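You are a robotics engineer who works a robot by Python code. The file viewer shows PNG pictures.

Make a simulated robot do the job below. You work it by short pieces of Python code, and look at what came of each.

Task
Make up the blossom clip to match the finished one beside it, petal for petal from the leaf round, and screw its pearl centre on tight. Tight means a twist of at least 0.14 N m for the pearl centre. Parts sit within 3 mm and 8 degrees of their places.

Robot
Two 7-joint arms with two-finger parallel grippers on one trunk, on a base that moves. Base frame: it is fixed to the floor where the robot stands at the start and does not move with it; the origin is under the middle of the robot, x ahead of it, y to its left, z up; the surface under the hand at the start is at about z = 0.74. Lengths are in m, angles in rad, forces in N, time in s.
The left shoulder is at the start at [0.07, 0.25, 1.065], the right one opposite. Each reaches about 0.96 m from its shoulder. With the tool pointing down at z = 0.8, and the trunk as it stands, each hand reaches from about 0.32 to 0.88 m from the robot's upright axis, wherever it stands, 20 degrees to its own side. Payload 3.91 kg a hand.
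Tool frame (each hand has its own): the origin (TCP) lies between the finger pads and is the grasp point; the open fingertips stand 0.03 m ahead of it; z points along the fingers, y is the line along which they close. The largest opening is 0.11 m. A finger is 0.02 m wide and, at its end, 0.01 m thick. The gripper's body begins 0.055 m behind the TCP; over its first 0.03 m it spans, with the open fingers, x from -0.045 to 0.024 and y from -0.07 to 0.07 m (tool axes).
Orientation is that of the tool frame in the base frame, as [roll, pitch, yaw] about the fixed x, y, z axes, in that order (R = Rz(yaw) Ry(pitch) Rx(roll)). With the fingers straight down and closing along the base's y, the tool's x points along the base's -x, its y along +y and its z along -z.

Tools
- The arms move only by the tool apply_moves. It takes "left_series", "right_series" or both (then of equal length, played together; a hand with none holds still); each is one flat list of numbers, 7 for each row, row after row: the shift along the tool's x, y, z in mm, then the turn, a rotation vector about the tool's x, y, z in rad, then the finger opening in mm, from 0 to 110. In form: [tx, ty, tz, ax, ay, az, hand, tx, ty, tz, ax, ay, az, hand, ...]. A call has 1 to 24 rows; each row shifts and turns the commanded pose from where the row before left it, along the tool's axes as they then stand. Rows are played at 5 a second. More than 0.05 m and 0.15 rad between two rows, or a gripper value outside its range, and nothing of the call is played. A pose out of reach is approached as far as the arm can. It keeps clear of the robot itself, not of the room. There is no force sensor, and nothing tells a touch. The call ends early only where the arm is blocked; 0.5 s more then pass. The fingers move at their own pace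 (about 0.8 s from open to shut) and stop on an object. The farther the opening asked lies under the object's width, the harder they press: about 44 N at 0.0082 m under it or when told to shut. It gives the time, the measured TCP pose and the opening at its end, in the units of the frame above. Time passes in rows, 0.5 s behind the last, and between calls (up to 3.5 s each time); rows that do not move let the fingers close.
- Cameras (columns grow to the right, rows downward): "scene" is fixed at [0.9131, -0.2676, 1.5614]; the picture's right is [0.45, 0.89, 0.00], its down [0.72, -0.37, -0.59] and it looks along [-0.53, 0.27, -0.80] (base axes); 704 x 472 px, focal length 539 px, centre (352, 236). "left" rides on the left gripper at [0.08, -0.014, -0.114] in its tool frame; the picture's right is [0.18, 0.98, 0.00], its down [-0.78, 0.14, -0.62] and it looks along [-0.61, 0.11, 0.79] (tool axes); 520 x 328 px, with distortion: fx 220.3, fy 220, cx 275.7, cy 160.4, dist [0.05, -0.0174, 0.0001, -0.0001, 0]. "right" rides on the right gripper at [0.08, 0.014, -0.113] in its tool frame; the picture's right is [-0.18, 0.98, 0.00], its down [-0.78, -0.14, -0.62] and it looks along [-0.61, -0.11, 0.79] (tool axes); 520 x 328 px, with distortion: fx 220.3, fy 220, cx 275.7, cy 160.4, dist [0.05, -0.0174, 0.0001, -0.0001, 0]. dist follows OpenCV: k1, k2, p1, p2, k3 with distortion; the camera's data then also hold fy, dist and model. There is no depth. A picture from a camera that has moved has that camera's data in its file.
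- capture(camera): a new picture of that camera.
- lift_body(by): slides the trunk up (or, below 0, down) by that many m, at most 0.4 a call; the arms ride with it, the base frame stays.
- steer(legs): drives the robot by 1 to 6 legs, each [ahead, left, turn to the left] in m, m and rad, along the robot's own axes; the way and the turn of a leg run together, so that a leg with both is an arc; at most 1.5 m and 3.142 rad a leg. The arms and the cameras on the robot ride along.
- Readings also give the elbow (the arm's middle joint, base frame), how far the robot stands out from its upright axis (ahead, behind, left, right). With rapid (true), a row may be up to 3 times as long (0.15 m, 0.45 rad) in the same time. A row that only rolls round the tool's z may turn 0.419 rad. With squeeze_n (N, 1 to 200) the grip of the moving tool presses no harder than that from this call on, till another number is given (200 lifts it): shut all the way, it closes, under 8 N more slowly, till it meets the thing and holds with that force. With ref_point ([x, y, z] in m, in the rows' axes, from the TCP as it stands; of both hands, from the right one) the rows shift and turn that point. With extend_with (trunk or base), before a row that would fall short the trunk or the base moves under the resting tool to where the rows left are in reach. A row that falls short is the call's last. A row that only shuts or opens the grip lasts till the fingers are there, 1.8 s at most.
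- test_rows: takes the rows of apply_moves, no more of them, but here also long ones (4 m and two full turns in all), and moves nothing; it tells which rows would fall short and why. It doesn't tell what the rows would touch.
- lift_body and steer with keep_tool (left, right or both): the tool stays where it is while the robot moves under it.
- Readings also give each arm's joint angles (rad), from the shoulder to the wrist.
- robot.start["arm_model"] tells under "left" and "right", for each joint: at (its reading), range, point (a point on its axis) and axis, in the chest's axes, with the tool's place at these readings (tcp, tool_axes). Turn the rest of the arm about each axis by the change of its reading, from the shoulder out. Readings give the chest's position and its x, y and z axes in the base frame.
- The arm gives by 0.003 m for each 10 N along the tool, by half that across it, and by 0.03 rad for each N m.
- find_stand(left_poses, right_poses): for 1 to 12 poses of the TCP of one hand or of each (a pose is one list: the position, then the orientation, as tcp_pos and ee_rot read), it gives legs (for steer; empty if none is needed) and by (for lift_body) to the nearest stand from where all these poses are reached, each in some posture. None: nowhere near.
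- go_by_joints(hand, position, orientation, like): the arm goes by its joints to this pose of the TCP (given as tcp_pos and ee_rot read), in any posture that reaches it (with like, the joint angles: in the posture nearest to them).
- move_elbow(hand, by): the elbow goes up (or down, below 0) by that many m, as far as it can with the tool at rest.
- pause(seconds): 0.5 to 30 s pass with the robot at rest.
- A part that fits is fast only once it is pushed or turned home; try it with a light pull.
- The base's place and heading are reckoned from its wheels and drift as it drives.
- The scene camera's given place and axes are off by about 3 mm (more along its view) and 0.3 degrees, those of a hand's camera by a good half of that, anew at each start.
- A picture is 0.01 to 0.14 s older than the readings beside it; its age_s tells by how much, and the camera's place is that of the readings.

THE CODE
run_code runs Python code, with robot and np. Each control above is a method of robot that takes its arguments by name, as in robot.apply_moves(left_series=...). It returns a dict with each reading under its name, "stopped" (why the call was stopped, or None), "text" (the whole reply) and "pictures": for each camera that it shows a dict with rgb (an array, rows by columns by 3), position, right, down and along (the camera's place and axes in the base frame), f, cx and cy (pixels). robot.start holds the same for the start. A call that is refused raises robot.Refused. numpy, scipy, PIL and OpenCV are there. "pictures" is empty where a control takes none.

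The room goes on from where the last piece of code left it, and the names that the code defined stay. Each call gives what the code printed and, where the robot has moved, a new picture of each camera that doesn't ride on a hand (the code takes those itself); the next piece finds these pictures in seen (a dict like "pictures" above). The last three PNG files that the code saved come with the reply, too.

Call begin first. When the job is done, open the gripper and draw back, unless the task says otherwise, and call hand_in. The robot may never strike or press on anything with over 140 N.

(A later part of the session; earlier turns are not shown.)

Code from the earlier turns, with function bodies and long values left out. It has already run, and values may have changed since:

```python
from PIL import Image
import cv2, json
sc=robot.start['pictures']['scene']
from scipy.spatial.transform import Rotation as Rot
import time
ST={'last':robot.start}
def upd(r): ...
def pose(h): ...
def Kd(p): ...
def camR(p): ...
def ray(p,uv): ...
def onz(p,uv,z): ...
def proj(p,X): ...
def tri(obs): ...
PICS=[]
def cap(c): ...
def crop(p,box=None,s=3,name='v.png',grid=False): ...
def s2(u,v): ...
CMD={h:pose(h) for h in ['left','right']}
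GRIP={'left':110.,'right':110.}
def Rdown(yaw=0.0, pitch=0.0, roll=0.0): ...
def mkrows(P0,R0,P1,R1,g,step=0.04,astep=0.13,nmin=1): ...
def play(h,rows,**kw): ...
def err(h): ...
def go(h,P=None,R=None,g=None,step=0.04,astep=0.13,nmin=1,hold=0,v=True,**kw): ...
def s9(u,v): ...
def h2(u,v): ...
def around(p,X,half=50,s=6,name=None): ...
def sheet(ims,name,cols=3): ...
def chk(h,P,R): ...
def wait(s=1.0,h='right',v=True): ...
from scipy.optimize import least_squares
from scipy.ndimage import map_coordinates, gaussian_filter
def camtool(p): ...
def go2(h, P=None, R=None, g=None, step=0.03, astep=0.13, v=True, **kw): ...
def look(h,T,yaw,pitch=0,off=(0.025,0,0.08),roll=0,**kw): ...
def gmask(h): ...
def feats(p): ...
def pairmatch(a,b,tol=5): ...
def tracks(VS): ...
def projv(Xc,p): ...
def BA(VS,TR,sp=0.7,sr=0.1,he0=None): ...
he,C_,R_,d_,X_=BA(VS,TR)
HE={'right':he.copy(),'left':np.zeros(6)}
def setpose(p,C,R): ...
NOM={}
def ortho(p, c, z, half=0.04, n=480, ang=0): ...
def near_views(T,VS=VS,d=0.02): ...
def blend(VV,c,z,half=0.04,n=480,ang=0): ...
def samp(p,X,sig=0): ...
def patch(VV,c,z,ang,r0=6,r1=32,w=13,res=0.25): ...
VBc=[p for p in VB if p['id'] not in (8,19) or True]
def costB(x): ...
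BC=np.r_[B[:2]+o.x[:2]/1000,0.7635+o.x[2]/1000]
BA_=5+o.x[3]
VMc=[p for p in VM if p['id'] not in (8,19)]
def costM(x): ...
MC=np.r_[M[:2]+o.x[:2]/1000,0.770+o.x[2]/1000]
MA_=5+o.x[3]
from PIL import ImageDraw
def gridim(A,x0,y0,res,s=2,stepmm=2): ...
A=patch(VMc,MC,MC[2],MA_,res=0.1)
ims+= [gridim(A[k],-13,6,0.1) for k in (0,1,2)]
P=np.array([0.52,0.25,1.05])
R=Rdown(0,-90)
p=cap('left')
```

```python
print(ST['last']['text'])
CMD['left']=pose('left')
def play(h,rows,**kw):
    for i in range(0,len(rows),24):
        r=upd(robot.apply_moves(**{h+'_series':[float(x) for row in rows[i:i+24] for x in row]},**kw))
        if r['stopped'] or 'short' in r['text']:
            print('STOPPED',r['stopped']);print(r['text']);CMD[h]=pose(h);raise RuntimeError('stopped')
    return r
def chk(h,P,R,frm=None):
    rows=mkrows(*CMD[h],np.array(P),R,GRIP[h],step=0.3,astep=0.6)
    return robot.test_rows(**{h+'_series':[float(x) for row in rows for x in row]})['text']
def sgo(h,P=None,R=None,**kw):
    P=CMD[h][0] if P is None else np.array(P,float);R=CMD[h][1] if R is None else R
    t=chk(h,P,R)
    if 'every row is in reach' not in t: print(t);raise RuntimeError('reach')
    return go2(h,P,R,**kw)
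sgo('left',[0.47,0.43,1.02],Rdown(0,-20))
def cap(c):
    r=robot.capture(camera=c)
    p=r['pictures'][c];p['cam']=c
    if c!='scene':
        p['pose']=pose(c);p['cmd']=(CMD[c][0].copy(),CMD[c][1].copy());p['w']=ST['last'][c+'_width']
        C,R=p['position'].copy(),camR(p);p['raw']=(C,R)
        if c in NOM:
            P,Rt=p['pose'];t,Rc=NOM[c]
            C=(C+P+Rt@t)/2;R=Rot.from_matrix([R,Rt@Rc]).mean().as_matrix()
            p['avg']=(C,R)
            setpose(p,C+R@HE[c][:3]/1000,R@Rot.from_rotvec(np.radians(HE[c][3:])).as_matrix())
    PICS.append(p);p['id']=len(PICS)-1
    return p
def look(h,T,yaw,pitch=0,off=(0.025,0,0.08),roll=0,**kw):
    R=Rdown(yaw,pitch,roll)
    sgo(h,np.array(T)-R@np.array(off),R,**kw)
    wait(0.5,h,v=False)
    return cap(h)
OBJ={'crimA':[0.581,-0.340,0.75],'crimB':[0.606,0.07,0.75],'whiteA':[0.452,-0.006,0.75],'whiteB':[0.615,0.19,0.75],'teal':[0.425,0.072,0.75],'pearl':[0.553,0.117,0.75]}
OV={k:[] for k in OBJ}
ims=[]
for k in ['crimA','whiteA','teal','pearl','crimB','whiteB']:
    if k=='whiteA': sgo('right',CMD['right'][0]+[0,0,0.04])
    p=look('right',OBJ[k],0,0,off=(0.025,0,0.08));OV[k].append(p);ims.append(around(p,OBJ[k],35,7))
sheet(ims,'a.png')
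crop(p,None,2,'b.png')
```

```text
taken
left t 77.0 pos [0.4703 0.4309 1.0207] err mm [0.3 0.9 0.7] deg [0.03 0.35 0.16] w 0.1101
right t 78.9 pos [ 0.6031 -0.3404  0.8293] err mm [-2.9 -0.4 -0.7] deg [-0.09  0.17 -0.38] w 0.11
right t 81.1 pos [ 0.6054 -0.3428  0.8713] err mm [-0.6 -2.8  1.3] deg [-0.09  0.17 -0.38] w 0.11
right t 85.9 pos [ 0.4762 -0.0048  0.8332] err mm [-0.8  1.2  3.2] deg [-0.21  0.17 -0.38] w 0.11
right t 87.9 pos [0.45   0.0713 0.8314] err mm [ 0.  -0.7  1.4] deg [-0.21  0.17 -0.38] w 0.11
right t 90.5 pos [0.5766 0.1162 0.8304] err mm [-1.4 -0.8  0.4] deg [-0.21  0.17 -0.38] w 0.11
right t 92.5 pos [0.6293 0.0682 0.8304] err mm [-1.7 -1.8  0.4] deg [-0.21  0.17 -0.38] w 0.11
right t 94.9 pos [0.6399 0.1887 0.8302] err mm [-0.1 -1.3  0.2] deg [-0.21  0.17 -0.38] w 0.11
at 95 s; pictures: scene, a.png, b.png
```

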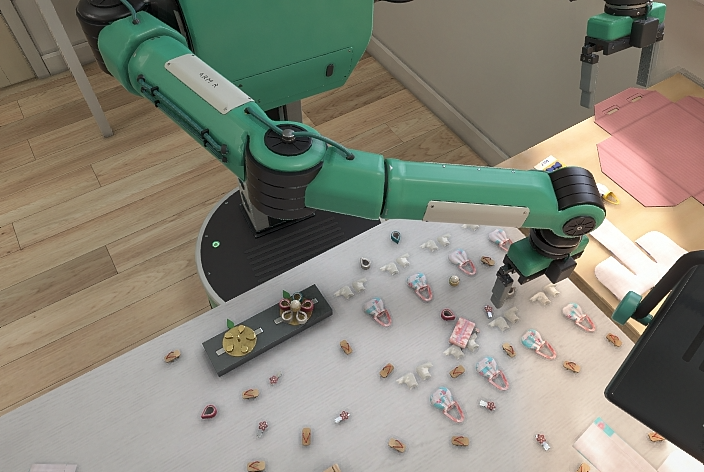

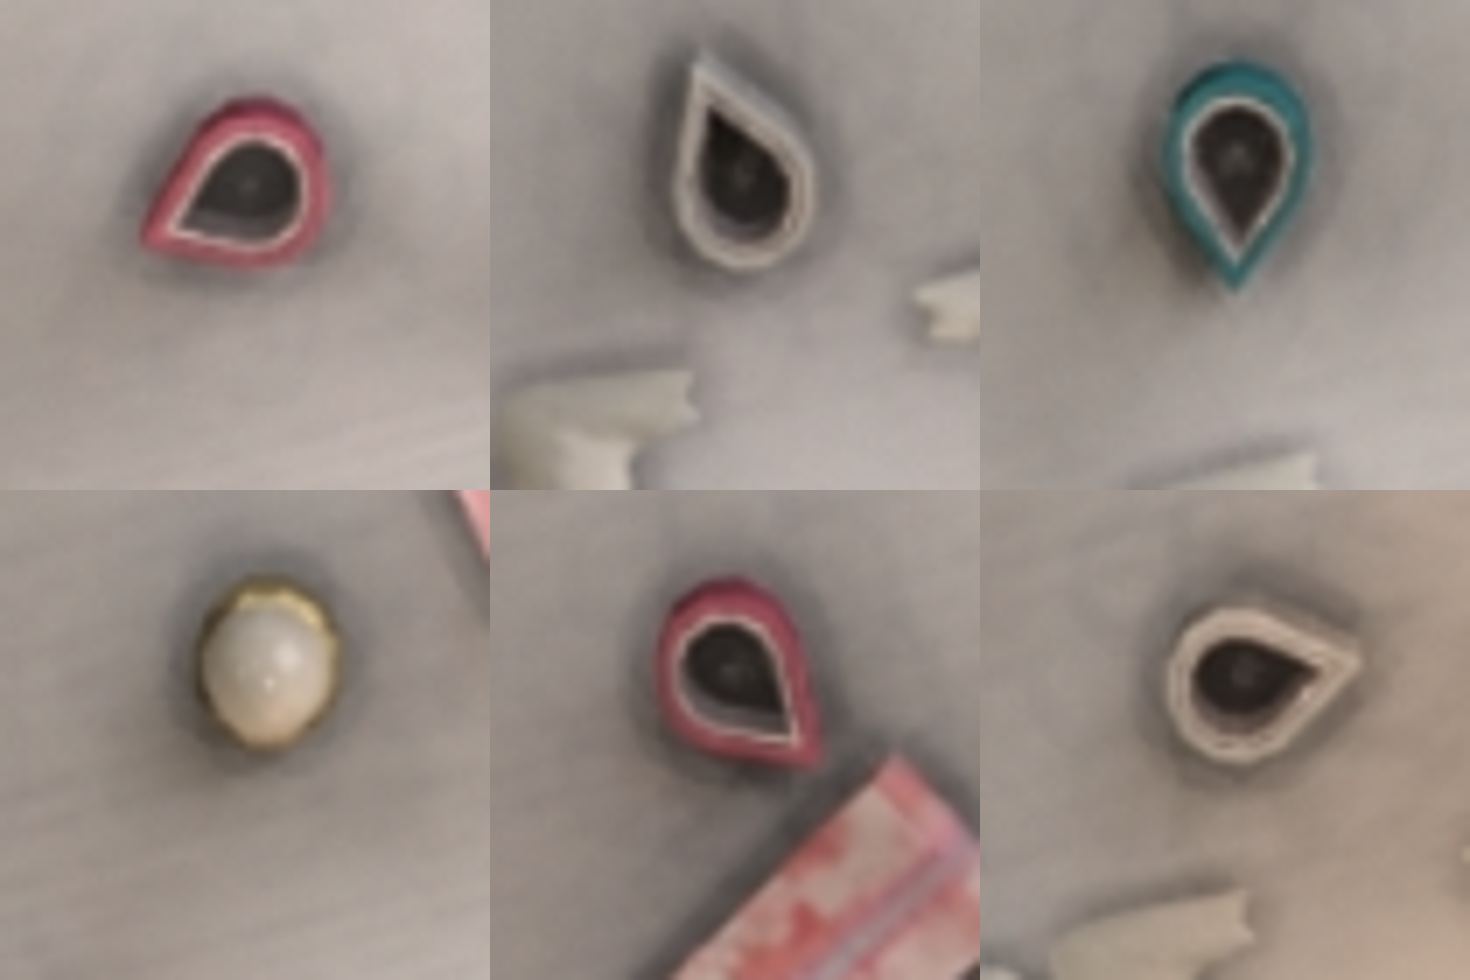

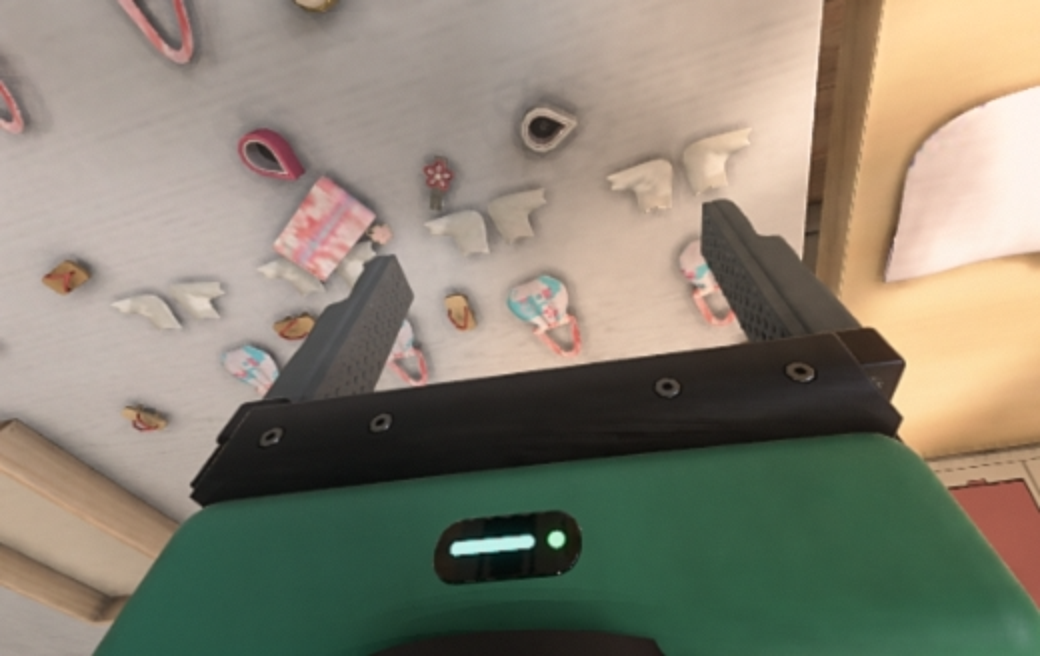

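```python
sgo('right',[0.56,0.0,0.90],Rdown(0))
sgo('right',[0.56,-0.42,0.86],Rdown(0))
FP=[]
for g in [110,80,50,30,17,0]:
    go('right',g=g,hold=2,v=False);wait(0.5,v=False)
    p=cap('right');FP.append(p);print(p['w'])
sheet([crop(p,(170,80,400,200),3.5,None) for p in FP],'a.png',2)
sheet([crop(p,(235,95,315,175),10,None) for p in FP[3:5]],'b.png',2)
```

```text
right t 98.3 pos [ 0.5583 -0.0013  0.9011] err mm [-1.7 -1.3  1.1] deg [-0.21  0.06 -0.38] w 0.11
right t 104.6 pos [ 0.5576 -0.4222  0.8612] err mm [-2.4 -2.2  1.2] deg [-0.09  0.17 -0.38] w 0.11
0.11
0.0799
0.0499
0.0301
0.017
0.0
at 114 s; pictures: scene, a.png, b.png
```

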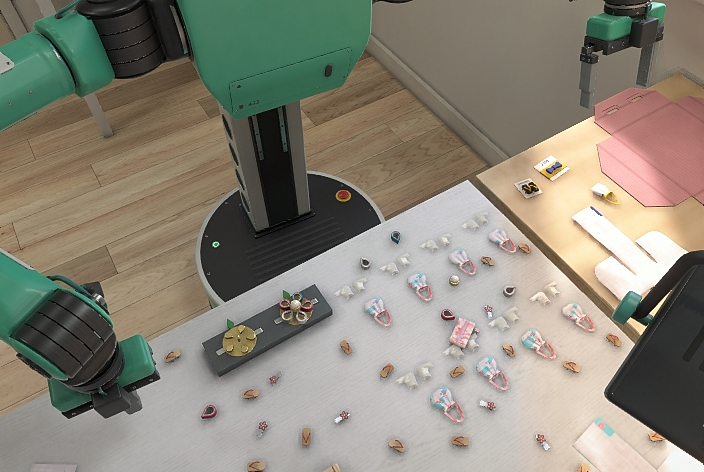

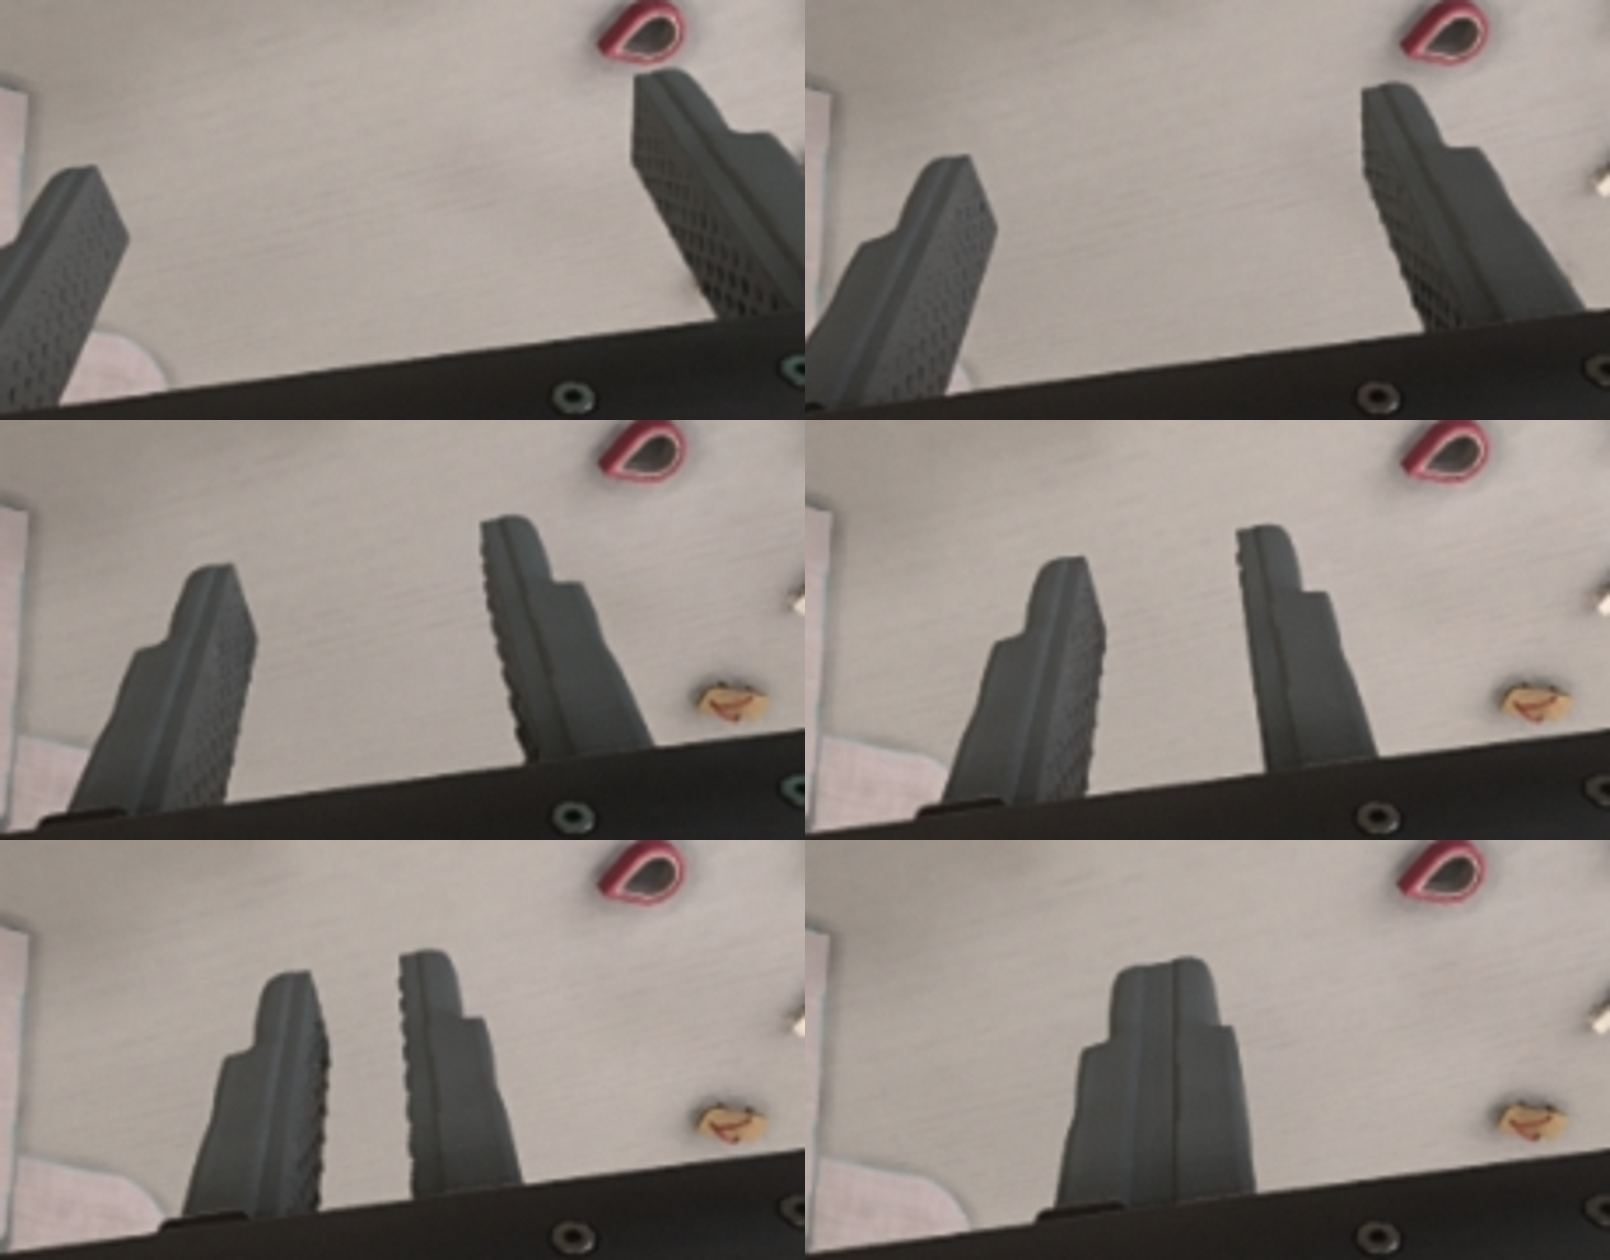

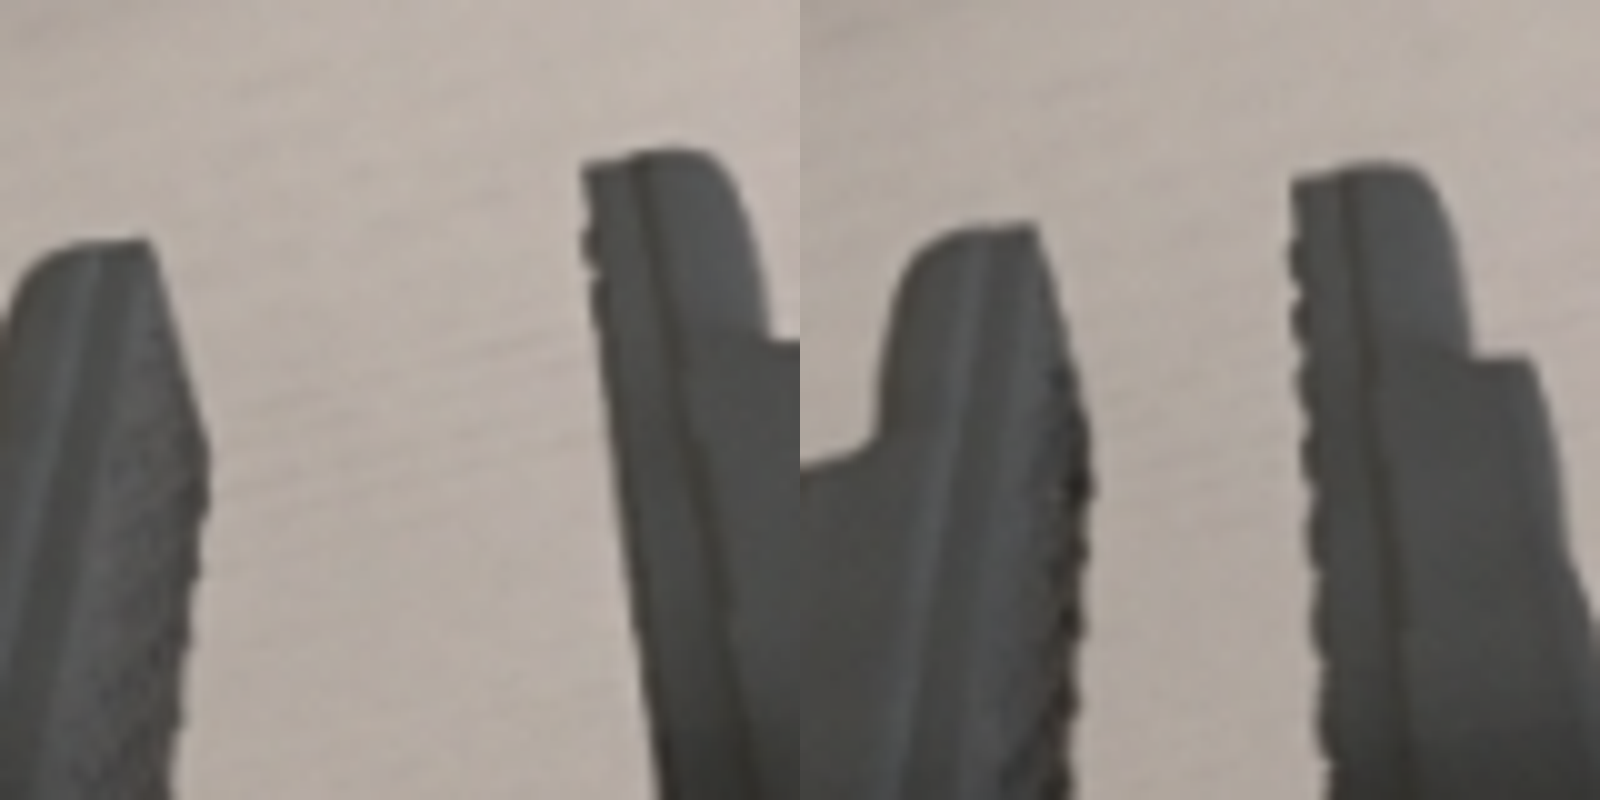

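```python
def toolcam(h='right'):
    t,Rc=NOM[h]
    q={k:FP[0][k] for k in ('f','fy','cx','cy','dist')}
    setpose(q,t+Rc@HE[h][:3]/1000,Rc@Rot.from_rotvec(np.radians(HE[h][3:])).as_matrix())
    return q
TC=toolcam();print(TC['position'])
def fp(k,u,v): return np.array([170+(u-(k%2)*805+0.5)/3.5-0.5,80+(v-(k//2)*420+0.5)/3.5-0.5])
Ln=[(95,164),(969,153),(233,562),(1086,555),(310,969)]
Rn=[(633,75),(1361,89),(480,521),(1236,529),(399,955)]
Lf=[(129,239),(998,228),(258,640),(1106,634)]
Rf=[(631,160),(1364,172)]
ws=[0.11,0.0799,0.0499,0.0301,0.017]
def fit(L,Rr):
    def res(x):
        e=[proj(TC,[x[0],x[1]-ws[k]/2-x[3],x[2]])[0]-fp(k,*u) for k,u in enumerate(L)]
        e+=[proj(TC,[x[0],x[1]+ws[k]/2+x[3],x[2]])[0]-fp(k,*u) for k,u in enumerate(Rr)]
        return np.ravel(e)
    o=least_squares(res,[0.01,0,0.03,0],x_scale=0.001);print(o.x*1000,np.round(o.fun,2))
fit(Ln,Rn);fit(Lf,Rf)
```

```text
[ 0.0798  0.0166 -0.1138]
[ 9.9529  0.3295 31.017   0.7194] [ 0.26  0.2   0.06  0.18  0.09  0.09 -0.42 -0.09  0.11  0.16  0.24 -0.19
 -0.13 -0.31 -0.08 -0.01 -0.07  0.09 -0.06 -0.08]
[-9.3154  0.2811 30.808   0.7981] [ 0.06 -0.01  0.03  0.34 -0.09 -0.21 -0.04 -0.4   0.11  0.2  -0.07  0.06]
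at 114 s; pictures: none, as the robot has not moved
```

```python
TIPZ=0.0305
def Rz(a):
    return Rot.from_euler('z',a,degrees=True).as_matrix()
def tear(Rr,L,n=40):
    # teardrop about circle centre, tip toward -x ; mm
    a0=np.pi-np.arccos(Rr/L)
    a=np.linspace(-a0,a0,n)
    return np.r_[np.c_[Rr*np.cos(a),Rr*np.sin(a)],[[-L,0]]]
def resample(poly,ds=1.0):
    q=np.r_[poly,poly[:1]];s=np.r_[0,np.cumsum(np.linalg.norm(np.diff(q,axis=0),axis=1))]
    t=np.arange(0,s[-1],ds);f=lambda t:np.c_[np.interp(t%s[-1],s,q[:,0]),np.interp(t%s[-1],s,q[:,1])]
    d=f(t+0.5)-f(t-0.5);d/=np.linalg.norm(d,axis=1)[:,None]
    n=np.c_[d[:,1],-d[:,0]]
    area=np.sum(q[:-1,0]*q[1:,1]-q[1:,0]*q[:-1,1])
    return f(t),n*np.sign(area)
def pj(p,X,dC=np.zeros(3)):
    return projv((np.asarray(X,float).reshape(-1,3)-p['position']-dC)@camR(p),p)
def chan(p,kind):
    key=('c',kind)
    if key not in p:
        im=p['rgb'].astype(np.float32);R,G,Bc=im[...,0],im[...,1],im[...,2]
        c={'gold':(R+G)/2-Bc,'green':G-R,'lum':im.mean(-1)}[kind]
        p[key]=gaussian_filter(c,0.5)
    return p[key]
def edges(p,X,N,kind,dC,rng=3.0,thr=4):
    u=pj(p,X,dC);T=np.cross([0,0,1.],N);t=pj(p,X+T*1e-4,dC)-u;t/=np.linalg.norm(t,axis=1)[:,None]
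    n=np.c_[t[:,1],-t[:,0]];n*=np.sign(np.sum(n*(pj(p,X+N*1e-4,dC)-u),1))[:,None]
    s=np.arange(-rng-0.75,rng+0.76,0.125)
    q=u[:,None]+n[:,None]*s[None,:,None]
    v=map_coordinates(chan(p,kind),[q[...,1],q[...,0]],order=3,mode='nearest')
    g=(v[:,:-12]-v[:,12:])/1.5;ss=s[6:-6]
    k=g.argmax(1);ok=(k>0)&(k<len(ss)-1)&(g.max(1)>thr)&(u[:,0]>5)&(u[:,0]<515)&(u[:,1]>5)&(u[:,1]<200)
    return u+n*ss[k][:,None],n,ok
# leaf outline from the blend
def leafpoly(VV,C,A,z):
    c=C[:2]+Rz(A)[:2,:2]@[-0.036,0]
    I=np.mean([ortho(p,c,z,0.016,320,A).astype(float) for p in VV],0)
    g=I[...,1]-I[...,0];m=(g>(np.percentile(g,92)+np.median(g))/2).astype(np.uint8)
    cs,_=cv2.findContours(m,cv2.RETR_EXTERNAL,cv2.CHAIN_APPROX_NONE);k=max(cs,key=len)[:,0,:]
    sharp=np.sum(np.square(np.gradient(gaussian_filter(g,2))))
    return np.c_[(k[:,1]+0.5)*0.1-16-36,(k[:,0]+0.5)*0.1-16],sharp
for z in [0.756,0.7565,0.757,0.7575,0.758,0.7585,0.759]:print(z,leafpoly(VBc,BC,BA_,z)[1],leafpoly(VMc,MC,MA_,z)[1])
# disc fit
aa=np.radians(np.arange(0,360,3));DN=np.c_[np.cos(aa),np.sin(aa),0*aa]
x=np.array([BC[0],BC[1],0.758,0.027])
for it in range(3):
    E=[(p,)+edges(p,np.r_[x[:2],x[2]]+DN*x[3],DN,'gold',np.zeros(3)) for p in VBc]
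    f=lambda y:np.concatenate([np.sum((pj(p,y[:3]+DN*y[3])-e)*n,1)[ok] for p,e,n,ok in E])
    o=least_squares(f,x,loss='cauchy',f_scale=0.3,x_scale=1e-3);x=o.x
print(x*1000,np.median(abs(o.fun)),BC*1000)
DISC=x.copy()
```

```text
0.756 22302.175666319723 25304.277025123807
0.7565 23584.886282673815 26672.206737288754
0.757 24683.110856507727 27886.46849826294
0.7575 25479.304411454817 28835.195455191417
0.758 25885.76694646356 29394.24579115944
0.7585 25825.08581644033 29480.972901079105
0.759 25247.980407805924 29036.770780718995
[ 493.1656 -259.2862  758.7287   26.9736] 0.2485098155777123 [ 493.0303 -259.1728  764.044 ]
at 114 s; pictures: none, as the robot has not moved
```

```python
BC[:2]=(BC[:2]+DISC[:2])/2
lp,_=leafpoly(VBc,BC,BA_,0.7583)
lx,ln=resample(lp,0.7);k=np.linalg.norm(lx,axis=1)>28.5;lx,ln=lx[k],ln[k]
def W3(C,A,xy,z): return np.c_[C[:2]+xy@Rz(A)[:2,:2].T/1000,np.full(len(xy),z)]
def N3(A,n): return np.c_[n@Rz(A)[:2,:2].T,np.zeros(len(n))]
CUR=[(np.r_[DISC[:3]]+DN*DISC[3],DN,'gold'),(W3(BC,BA_,lx,0.7583),N3(BA_,ln),'green')]
CURM=[(W3(MC,MA_,lx,0.7583),N3(MA_,ln),'green')]
def pegc(k): 
    a=BA_+72*k;return BC+Rz(a)@[0.0205,0,0],a
def pegline(k,z=None,Rr=5.0,L=9.0):
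    c,a=pegc(k);return W3(c,a,tear(Rr,L),c[2] if z is None else z)
def fingermask(p,w=None,grow=3):
    w=p['w'] if w is None else w
    m=np.zeros((328,520),np.uint8)
    for s in (-1,1):
        for (th,z0,z1) in [(0.011,0.0,0.031),(0.017,-0.03,0.013),(0.022,-0.06,-0.005)]:
            X=np.array([[x,0.0003+s*(w/2+y),z] for x in (-0.01,0.0103) for y in (0,th) for z in (z0,z1)])
            cv2.fillConvexPoly(m,cv2.convexHull(np.round(pj(TC,X)).astype(np.int32)),1)
    cv2.fillPoly(m,[np.array([(0,212),(520,152),(520,328),(0,328)])],1)
    return cv2.dilate(m,np.ones((2*grow+1,2*grow+1),np.uint8)) if grow else m
PLACED=[]
def hullmask(m,u,grow=2):
    t=np.zeros_like(m);cv2.fillConvexPoly(t,cv2.convexHull(np.round(u).astype(np.int32)),1)
    m|=cv2.dilate(t,np.ones((2*grow+1,2*grow+1),np.uint8))
def locate(p,held=None,usem=True,v=True,sz=0.4):
    dC=np.zeros(3)
    cur=CUR+(CURM if usem else [])
    for it,rng in enumerate([4,2.5,1.5]):
        m=fingermask(p,p.get('w',0.11))
        if held is not None: hullmask(m,held,2)
        for k in range(5):
            if k in PLACED: hullmask(m,pj(p,np.r_[pegline(k,0.7585,8.7,15),pegline(k,0.7705,8.7,15)],dC),2)
            else: hullmask(m,pj(p,np.r_[pegline(k,0.7585),pegline(k)],dC),1)
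        for k in range(5):
            a=MA_+72*k;c=MC+Rz(a)@[0.0205,0,0]
            hullmask(m,pj(p,np.r_[W3(c,a,tear(8.7,15),0.7585),W3(c,a,tear(8.7,15),0.77)],dC),1)
        E=[]
        for X,N,kind in cur:
            e,n,ok=edges(p,X,N,kind,dC,rng)
            ij=np.clip(np.round(e).astype(int),0,[519,327]);ok&=m[ij[:,1],ij[:,0]]==0
            if ok.any():E.append((X[ok],e[ok],n[ok]))
        X,e,n=[np.concatenate(t) for t in zip(*E)]
        w=np.ones(len(X))
        for j in range(5):
            f=lambda y:np.r_[np.sum((pj(p,X,y/1000)-e)*n,1)*w/0.8,y/[0.7,0.7,sz]]
            o=least_squares(f,dC*1000);dC=o.x/1000
            r=np.sum((pj(p,X,dC)-e)*n,1);w=1/np.sqrt(1+(r/0.4)**2)
    if v:print('  locate d',np.round(dC*1000,2),'n',len(X),'med',round(np.median(abs(r)),2))
    return dC
for p in VBc: print(p['id'],end='');locate(p)
```

```text
1  locate d [-0.1  -0.06 -0.15] n 161 med 0.12
4  locate d [ 0.25 -0.21 -0.23] n 149 med 0.13
5  locate d [-0.04 -0.31 -0.13] n 152 med 0.12
8  locate d [ 0.09 -0.12  0.04] n 153 med 0.13
9  locate d [0.13 0.13 0.09] n 213 med 0.12
10  locate d [0.09 0.4  0.23] n 155 med 0.13
16  locate d [0.11 0.36 0.16] n 154 med 0.13
17  locate d [0.09 0.37 0.27] n 218 med 0.13
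18  locate d [0.22 0.13 0.18] n 217 med 0.13
19  locate d [ 0.07 -0.27  0.06] n 152 med 0.12
22  locate d [ 0.17 -0.47 -0.04] n 150 med 0.13
23  locate d [ 0.32 -0.19 -0.16] n 147 med 0.13
26  locate d [-0.23  0.11  0.11] n 156 med 0.12
27  locate d [-0.3   0.06  0.49] n 221 med 0.13
at 114 s; pictures: none, as the robot has not moved
```

```python
SH=dict(Ro=8.6,Lo=15.0,Rm=6.8,Lm=12.0,Ri=5.8,Li=10.2,H=11.0)
def sdf(x,y,Rr,L):
    s=Rr/L;c=np.sqrt(1-s*s);y=np.abs(y)
    return np.where(x*c+y*s<0,y*c-(x+L)*s,np.hypot(x,y)-Rr)
def soft(d,w=0.25): return np.clip(0.5-d/w/1.5,0,1)
class Win:
    def __init__(s,p,cam,X,half=22,ss=3,w=None):
        u,v=np.round(pj(cam,X)[0]).astype(int);s.box=(u-half,v-half,u+half,v+half);s.n=2*half;s.ss=ss
        g=(np.arange(s.n*ss)+0.5)/ss-0.5
        UU,VV=np.meshgrid(g+s.box[0],g+s.box[1]);s.D=ray(cam,np.c_[UU.ravel(),VV.ravel()]);s.C=cam['position'].copy()
        s.im=p['rgb'][s.box[1]:s.box[3],s.box[0]:s.box[2]].astype(float)
        s.fing=None;s.ok=np.ones((s.n,s.n),bool);s.p=p;s.cam=cam
        if w is not None:
            s.ok=fingermask(p,w,1)[s.box[1]:s.box[3],s.box[0]:s.box[2]]==0
    def down(s,a,sig=0.55):
        a=a.reshape(s.n*s.ss,s.n*s.ss).astype(np.float32)
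        a=cv2.GaussianBlur(a,(0,0),sig*s.ss)
        return a.reshape(s.n,s.ss,s.n,s.ss).mean((1,3))
def petal_layers(w,c,R,sh):
    # c: centre of circle on the top face; R: petal axes (x outward, z up)
    D=w.D@R;C=(w.C-c)@R*1000
    def at(z):
        t=(z-C[2])/D[:,2];return C[0]+t*D[:,0],C[1]+t*D[:,1]
    x0,y0=at(0);x1,y1=at(-sh['H'])
    do=sdf(x0,y0,sh['Ro'],sh['Lo']);dh=do.copy()
    for f in np.linspace(0,1,9)[1:]:dh=np.minimum(dh,sdf(x0+(x1-x0)*f,y0+(y1-y0)*f,sh['Ro'],sh['Lo']))
    o=soft(do);m=soft(sdf(x0,y0,sh['Rm'],sh['Lm']));i=soft(sdf(x0,y0,sh['Ri'],sh['Li']));hl=soft(dh)
    fl=np.minimum(i,soft(sdf(x1,y1,sh['Ri'],sh['Li'])))
    bg=1-hl;db=sdf(x1,y1,sh['Ro'],sh['Lo']).clip(0)
    xs,ys=x0/10,y0/10
    L=[bg,bg*xs,bg*ys,bg*np.exp(-db/3),hl-o,(hl-o)*ys,(hl-o)*xs,o-m,m-i,i-fl,(i-fl)*ys,fl]
    return L,dh
def petal_res(w,c,R,sh,show=False,wt=None):
    L,dh=petal_layers(w,c,R,sh)
    A=np.stack([w.down(l).ravel() for l in L],1).astype(float)
    if wt is None: wt=(w.ok.ravel()&(w.down(dh).ravel()<3.0)).astype(float)
    Y=w.im.reshape(-1,3);Aw=A*wt[:,None]
    co=np.linalg.solve(Aw.T@Aw+1e-4*np.eye(A.shape[1]),Aw.T@(Y*wt[:,None]))
    if show: return (A@co).reshape(w.n,w.n,3),wt
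    return ((A@co-Y)*wt[:,None]).ravel()
def petal_fit(ws,c0,a0,sh=None,free_z=False,search=False,v=True):
    sh=sh or SH;c0=np.array(c0,float)
    if search:
        best=[]
        w=ws[0];wt=w.ok.ravel().astype(float)
        for a in a0+np.arange(-30,31,15):
            for dx in (-4,-2,0,2,4):
                for dy in (-4,-2,0,2,4):
                    c=c0+[dx/1000,dy/1000,0];best.append((np.sum(petal_res(w,c,Rz(a),sh,wt=wt)**2),tuple(c),a))
        _,c0,a0=min(best);c0=np.array(c0)
    for it in range(2):
        wts=[petal_res(w,c0,Rz(a0),sh,show=True)[1] for w in ws]
        f=lambda x:np.concatenate([petal_res(w,c0+np.r_[x[:2],x[3] if free_z else 0]/1000,Rz(a0+x[2]*5),sh,wt=wt) for w,wt in zip(ws,wts)])
        n=4 if free_z else 3
        o=least_squares(lambda y:f(y-10),np.full(n,10.),diff_step=0.005,max_nfev=15);x=o.x-10
        c0=c0+np.r_[x[:2],x[3] if free_z else 0]/1000;a0+=x[2]*5
    if v:print('  petal',np.round(c0*1000,2),round(a0,1),'rms',round(np.sqrt(np.sum(o.fun**2)/3/sum(w.sum() for w in wts)),2))
    return c0,a0
def showfit(w,c,R,sh=None,s=9):
    im,wt=petal_res(w,c,R,sh or SH,show=True)
    im=np.where(wt.reshape(w.n,w.n,1)>0,im,w.im*0.5)
    return Image.fromarray(np.clip(np.c_[w.im.reshape(w.n,-1),im.reshape(w.n,-1)].reshape(w.n,-1,3),0,255).astype(np.uint8)).resize((w.n*2*s,w.n*s),Image.BICUBIC)
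PET={};ims=[]
for k,a0 in dict(crimA=125,whiteA=10,teal=170,crimB=-150,whiteB=-90).items():
    p=OV[k][0]
    u={'crimA':(252,195),'whiteA':(742-490,200),'teal':(1238-980,160),'crimB':(730-490,680-490),'whiteB':(1235-980,688-490)}[k]
    uv=np.round(proj(p,OBJ[k])[0])-35+(np.array(u)+0.5)/7-0.5
    c0=onz(p,uv,0.7525);w=Win(p,p,c0)
    t0=time.time();PET[k]=petal_fit([w],c0,a0);print(k,time.time()-t0)
    ims.append(showfit(w,PET[k][0],Rz(PET[k][1])))
sheet(ims,'a.png',2)
```

```text
petal [ 574.54 -337.52  752.5 ] 100.0 rms 9.42
crimA 1.9483871459960938
  petal [445.15  -3.75 752.5 ] 9.9 rms 8.07
whiteA 0.8117513656616211
  petal [414.76  75.1  752.5 ] 166.3 rms 11.9
teal 1.5405323505401611
  petal [598.07  70.78 752.5 ] -142.1 rms 7.76
crimB 1.047299861907959
  petal [608.76 192.58 752.5 ] -88.7 rms 8.57
whiteB 1.586073637008667
at 114 s; pictures: a.png
```

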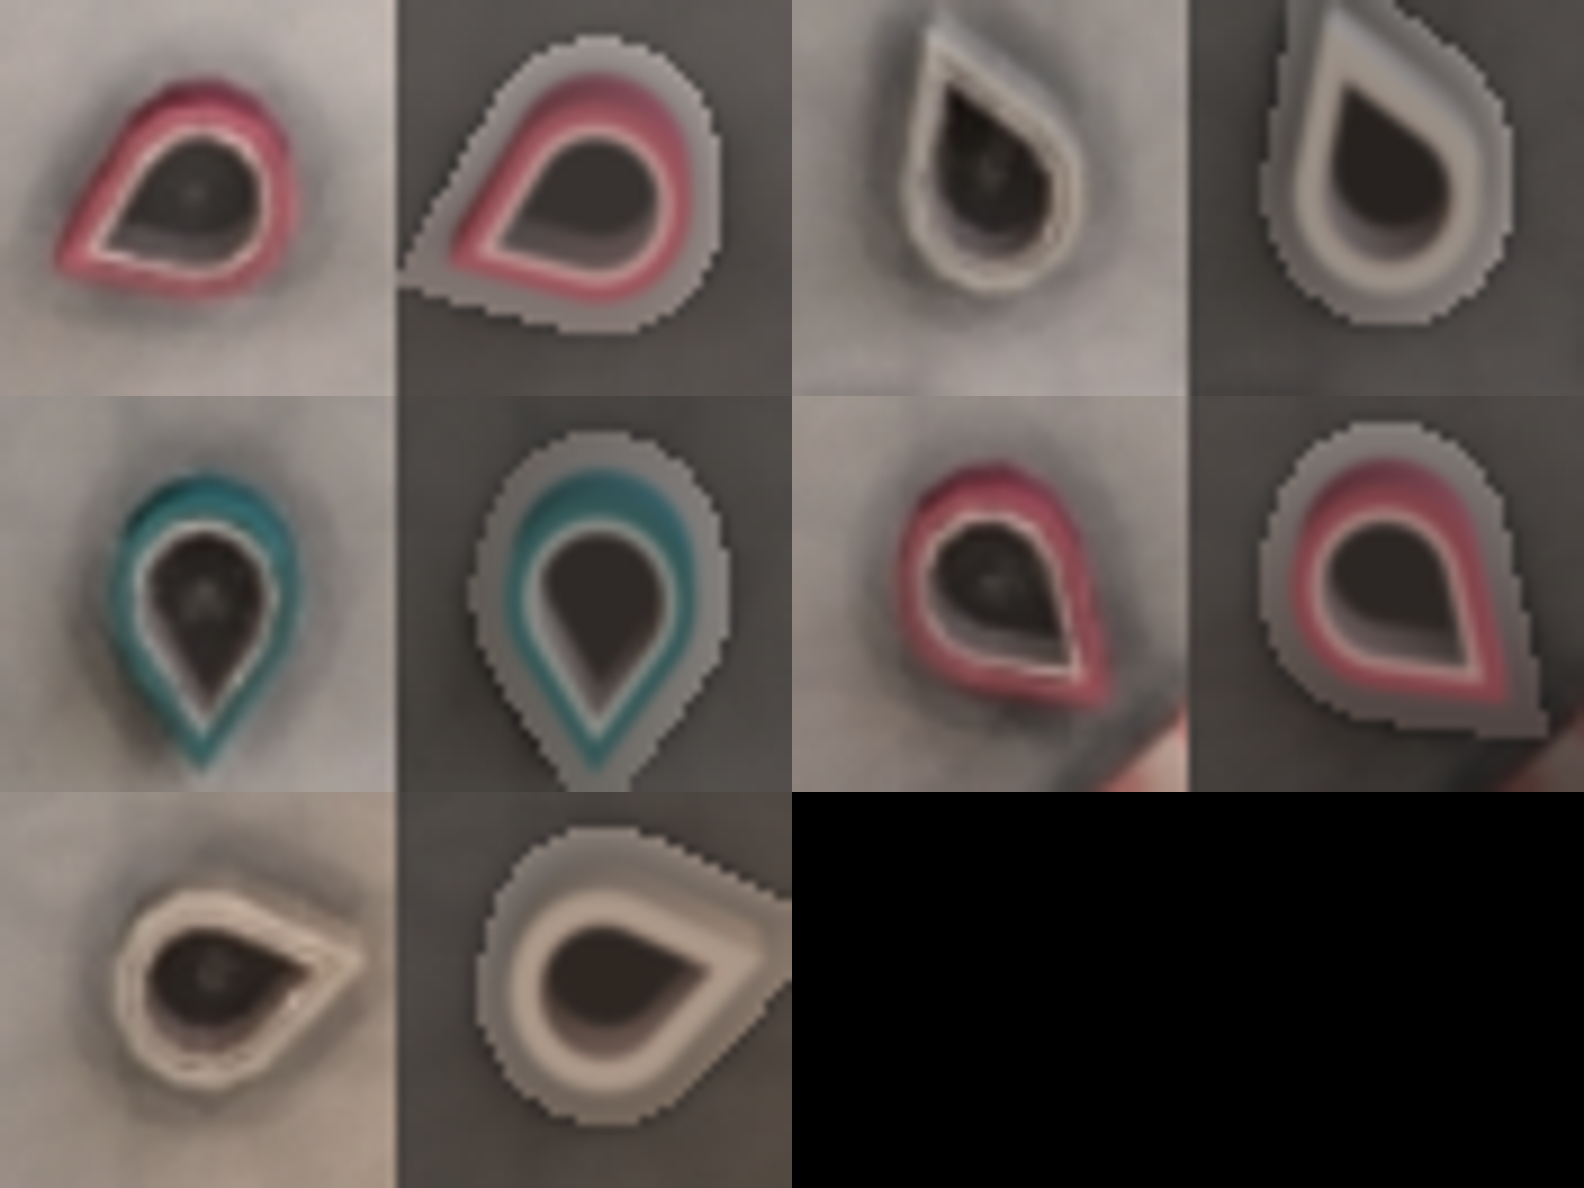

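```python
go('right',g=60,v=False)
sgo('right',[0.47,0.03,0.87],Rdown(0))
T=PET['teal'][0]
for yaw,pitch in [(-40,-35),(-110,-15),(-193.7,0)]:
    p=look('right',T,yaw,pitch,off=(0.025,0,0.075));OV['teal'].append(p)
ws=[Win(p,p,T,24) for p in OV['teal']]
c,a=petal_fit(ws,T,PET['teal'][1],free_z=True)
for w in ws:petal_fit([w],c,a)
sheet([showfit(w,c,Rz(a),s=8) for w in ws],'a.png',2)
print(ST['last']['text'])
```

```text
right t 120.8 pos [0.4684 0.0285 0.8715] err mm [-1.6 -1.5  1.5] deg [ 0.03 -0.23 -0.21] w 0.0599
right t 123.7 pos [0.3973 0.0886 0.8282] err mm [-0.2  -0.99 -0.08] deg [-0.13  0.1  -0.14] w 0.0599
right t 127.9 pos [0.4123 0.0701 0.8307] err mm [-0.84 -0.55 -0.71] deg [ 0.02  0.09 -0.01] w 0.0599
right t 132.5 pos [0.3892 0.0804 0.8283] err mm [-1.28 -0.62  0.8 ] deg [ 0.16  0.02 -0.28] w 0.0599
  petal [415.55  75.06 749.64] 167.6 rms 12.72
  petal [415.35  74.91 749.64] 166.7 rms 12.31
  petal [415.77  76.56 749.64] 166.7 rms 9.32
  petal [415.82  75.03 749.64] 167.4 rms 11.3
  petal [415.42  75.06 749.64] 168.0 rms 10.51
t: 133.0
left_tcp_pos: [0.4688, 0.4315, 1.0205]
left_ee_rot: [3.141, 0.343, -3.139]
left_width: 0.1101
left_joint angles: [1.557, 1.47, -1.159, 2.161, 1.569, -1.635, 0.684]
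left_elbow: [0.128, 0.6476, 1.0733]
right_tcp_pos: [0.3893, 0.0804, 0.8282]
right_ee_rot: [-3.139, 0.001, -0.242]
right_width: 0.0599
right_joint angles: [1.658, 0.108, -1.785, 1.972, -1.574, 1.346, 2.098]
right_elbow: [0.4697, -0.2727, 1.0996]
trunk travel left (down, up): [-0.506, 0.434]
robot x, y, heading: [-0.0027, 0.0024, -0.007]
stands out: [0.539, 0.29, 0.723, 0.345]
chest position: [0.0043, 0.0016, 1.0691]
chest axes: [[1.0, 0.0, -0.0031], [0.0, 1.0, -0.0019], [0.0031, 0.0019, 1.0]]
at 133 s; pictures: scene, a.png
```

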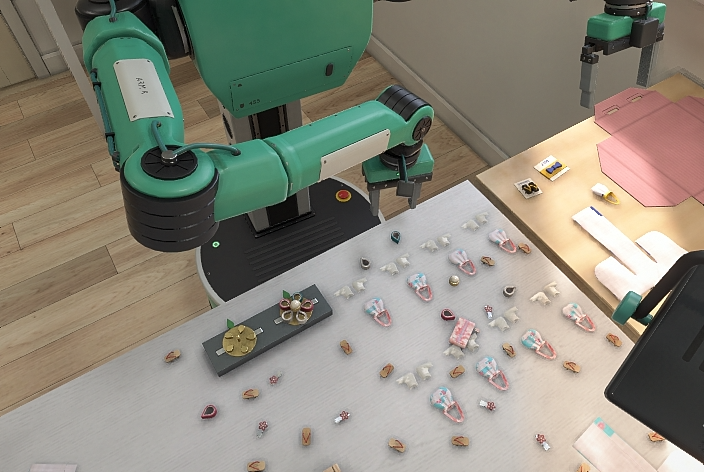

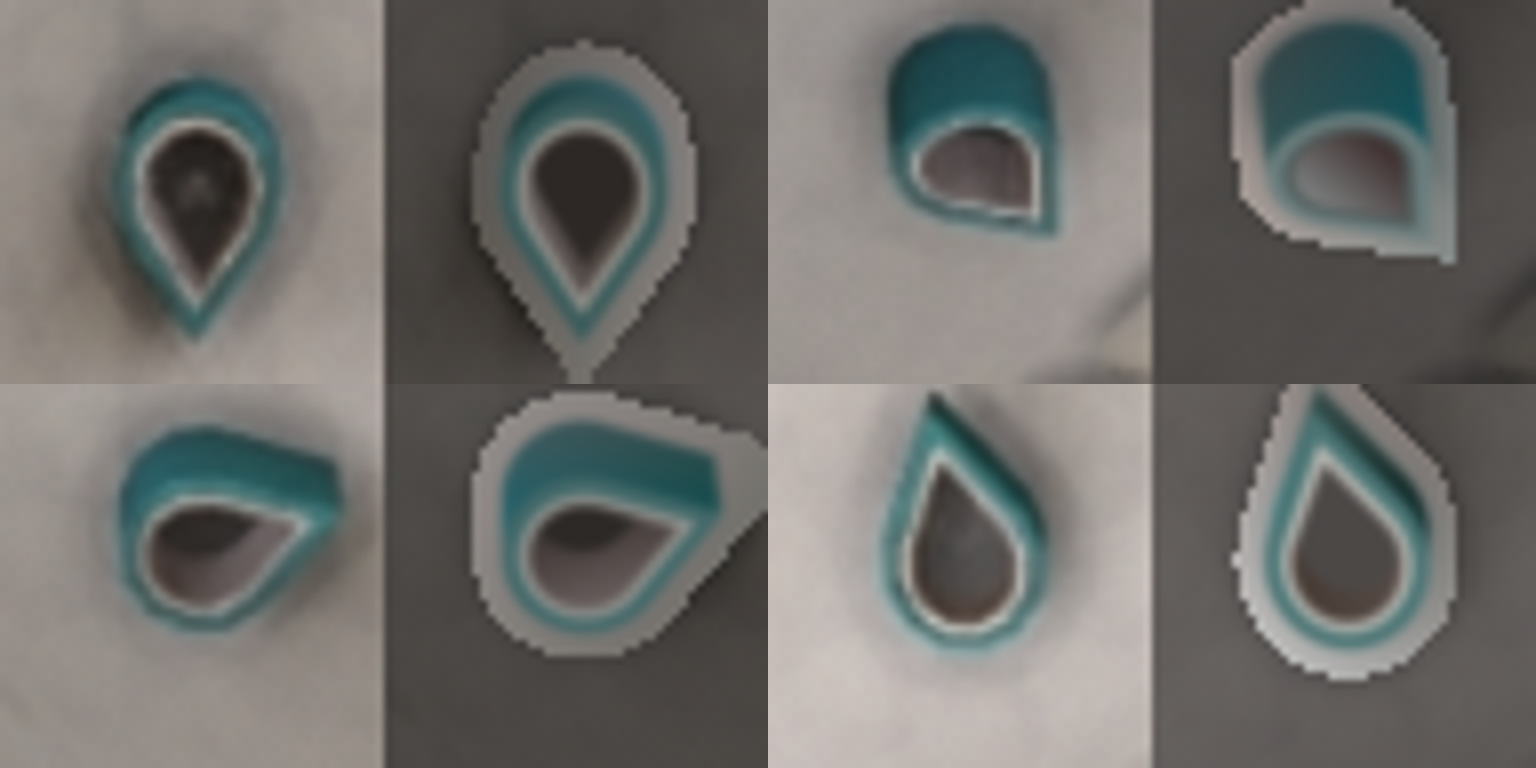

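```python
ws=[Win(p,p,c+Rz(a)@[-0.003,0,-0.003],25) for p in OV['teal']]
cs=[petal_fit([w],c,a,v=False)[0] for w in ws]
keys=list(SH);x0=np.r_[[SH[k] for k in keys],np.zeros(9)]+0
wts=[petal_res(w,ci,Rz(a),SH,show=True)[1] for w,ci in zip(ws,cs)]
def f(x):
    x=x-10;sh=dict(zip(keys,x[:7]))
    return np.concatenate([petal_res(w,ci+np.r_[x[8+2*i:10+2*i],0]/1000,Rz(a+5*x[7]),sh,wt=wt) for i,(w,ci,wt) in enumerate(zip(ws,cs,wts))])
o=least_squares(f,x0+10,diff_step=0.004,max_nfev=12);x=o.x-10
print(dict(zip(keys,np.round(x[:7],2))),a+5*x[7],np.sqrt(np.sum(o.fun**2)/3/sum(w.sum() for w in wts)))
cs2=[ci+np.r_[x[8+2*i:10+2*i],0]/1000 for i,ci in enumerate(cs)]
print(tri([(w.cam,proj(w.cam,ci)[0]) for w,ci in zip(ws,cs2)]))
# table height from flat features
t=X_[(X_[:,2]<0.747)&(X_[:,2]>0.73)];print(np.histogram(t[:,2],bins=17,range=(0.73,0.747))[0])
```

```text
{'Ro': np.float64(8.6), 'Lo': np.float64(15.09), 'Rm': np.float64(6.55), 'Lm': np.float64(12.12), 'Ri': np.float64(5.74), 'Li': np.float64(10.7), 'H': np.float64(9.47)} 167.26283229101242 10.348974627509413
(array([0.4156, 0.0753, 0.7491]), [array([0.5 , 0.28]), array([-1.11,  0.42]), array([-0.25, -0.32]), array([-0.32, -0.4 ])])
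[ 1  2  2  2  3  6 14  9 17 24 38 49 39 39 51 48 28]
at 133 s; pictures: none, as the robot has not moved
```

```python
SH=dict(Ro=8.6,Lo=15.1,Rm=6.6,Lm=12.1,Ri=5.75,Li=10.6,H=9.8)
ZT=0.7494
PET['teal']=(np.array([0.4156,0.0752,ZT]),167.3)
def toolof(p,dC=np.zeros(3)):
    R=camR(p)@camR(TC).T
    return p['position']+dC-R@TC['position'],R
GX=0.0063;GY=0.0003
def wrap(a): return (a+180)%360-180
def yawof(R): return np.degrees(np.arctan2(-R[1,0],-R[0,0]))
def nudge(d=(0,0,0),dyaw=0,rot=None,about=(0,0,TIPZ),h='right',step=0.004,v=False,**kw):
    P,R=CMD[h];q=P+R@np.array(about)
    R2=Rz(dyaw)@R if rot is None else Rot.from_rotvec(np.radians(rot)).as_matrix()@Rz(dyaw)@R
    return go(h,q+np.array(d)-R2@np.array(about),R2,step=step,astep=0.05,hold=1,v=v,**kw)
def see_petal(k,show=None):
    p=cap('right');c,a=PET[k]
    w=Win(p,p,c+Rz(a)@[-0.003,0,-0.003],26,w=p['w'])
    c,a=petal_fit([w],c,a,v=False)
    P,R=toolof(p);q=R.T@(c-P)
    want=P+R@[GX,GY,q[2]];d=c-want
    tilt=np.degrees(np.cross(R[:,2],[0,0,-1]))
    print('  petal',np.round(c*1000,2),round(a,1),'in tool',np.round(q*1000,2),'dyaw',round(wrap(a-yawof(R)),1),'tipz',round((P+R@[0,0,TIPZ])[2]*1000,2),'tilt',np.round(tilt,2))
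    if show:sheet([showfit(w,c,Rz(a),s=9),around(p,c,52,4.5)],show,2)
    return p,c,a,np.r_[d[:2],0],wrap(a-yawof(R)),(P+R@[0,0,TIPZ])[2],tilt
def pregrasp(k,yaw,ztip=0.757):
    c,a=PET[k];R=Rdown(yaw)
    sgo('right',np.r_[c[:2],ztip]-R@[GX,GY,TIPZ],R,g=30)
pregrasp('teal',-192.7)
p,c,a,d,dy,zt,tilt=see_petal('teal','a.png')
```

```text
right t 134.5 pos [0.4109 0.0775 0.7908] err mm [1.38 0.62 3.3 ] deg [-0.19  0.34 -0.19] w 0.0297
  petal [410.71  79.71 749.4 ] 156.7 in tool [-0.3 -2.9 40.8] dyaw -10.4 tipz 759.71 tilt [ 0.2  -0.32  0.  ]
at 135 s; pictures: scene, a.png
```

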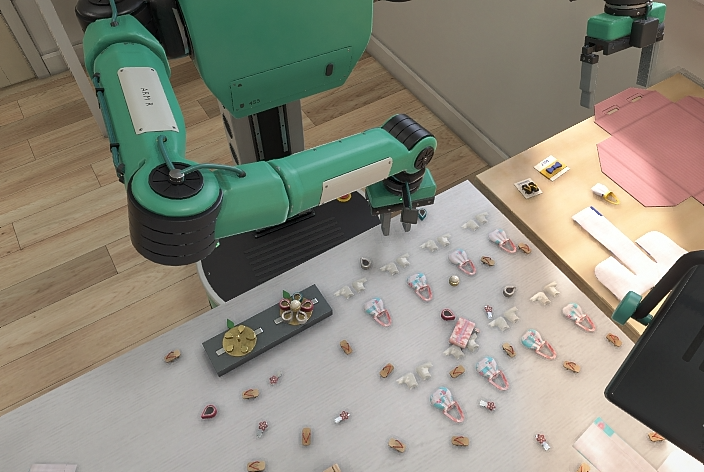

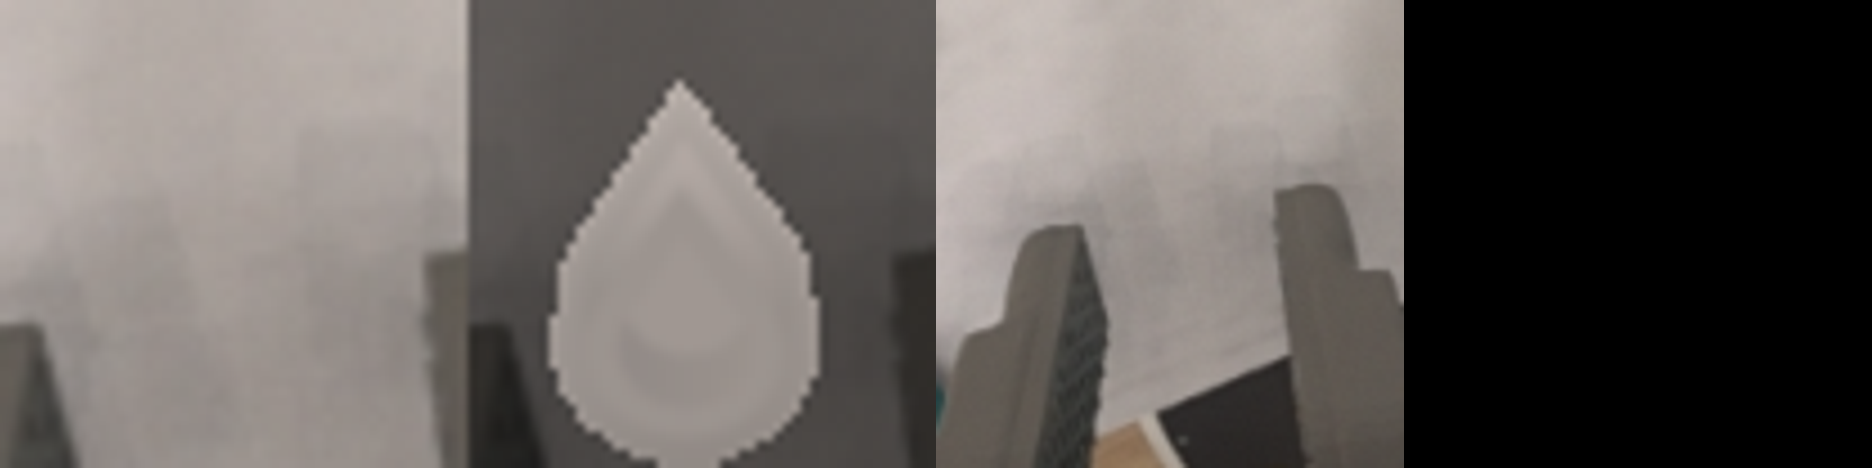

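```python
print(ST['last']['text'])
crop(p,None,2,'a.png')
s=cap('scene');crop(s,(350,170,480,270),9,'b.png')
print(onz(sc,(423,213),0.745),onz(sc,(396,237),0.745))
```

```text
t: 134.5
left_tcp_pos: [0.4687, 0.4316, 1.0205]
left_ee_rot: [3.141, 0.343, -3.139]
left_width: 0.1101
left_joint angles: [1.557, 1.47, -1.159, 2.161, 1.569, -1.635, 0.684]
left_elbow: [0.128, 0.6476, 1.0733]
right_tcp_pos: [0.4109, 0.0775, 0.7908]
right_ee_rot: [3.137, 0.005, -0.225]
right_width: 0.0297
right_joint angles: [1.602, 0.115, -1.84, 1.909, -1.63, 1.311, 2.023]
right_elbow: [0.4697, -0.2755, 1.0761]
right joints allow a turn about the tool's z of: [1.222, -4.887]
trunk travel left (down, up): [-0.506, 0.434]
robot x, y, heading: [-0.0027, 0.0024, -0.007]
stands out: [0.535, 0.29, 0.723, 0.347]
chest position: [0.0043, 0.0017, 1.0691]
chest axes: [[1.0, 0.0, -0.0032], [0.0, 1.0, -0.0019], [0.0032, 0.0019, 1.0]]
[0.3883 0.1553 0.745 ] [0.4148 0.0797 0.745 ]
at 135 s; pictures: a.png, b.png
```

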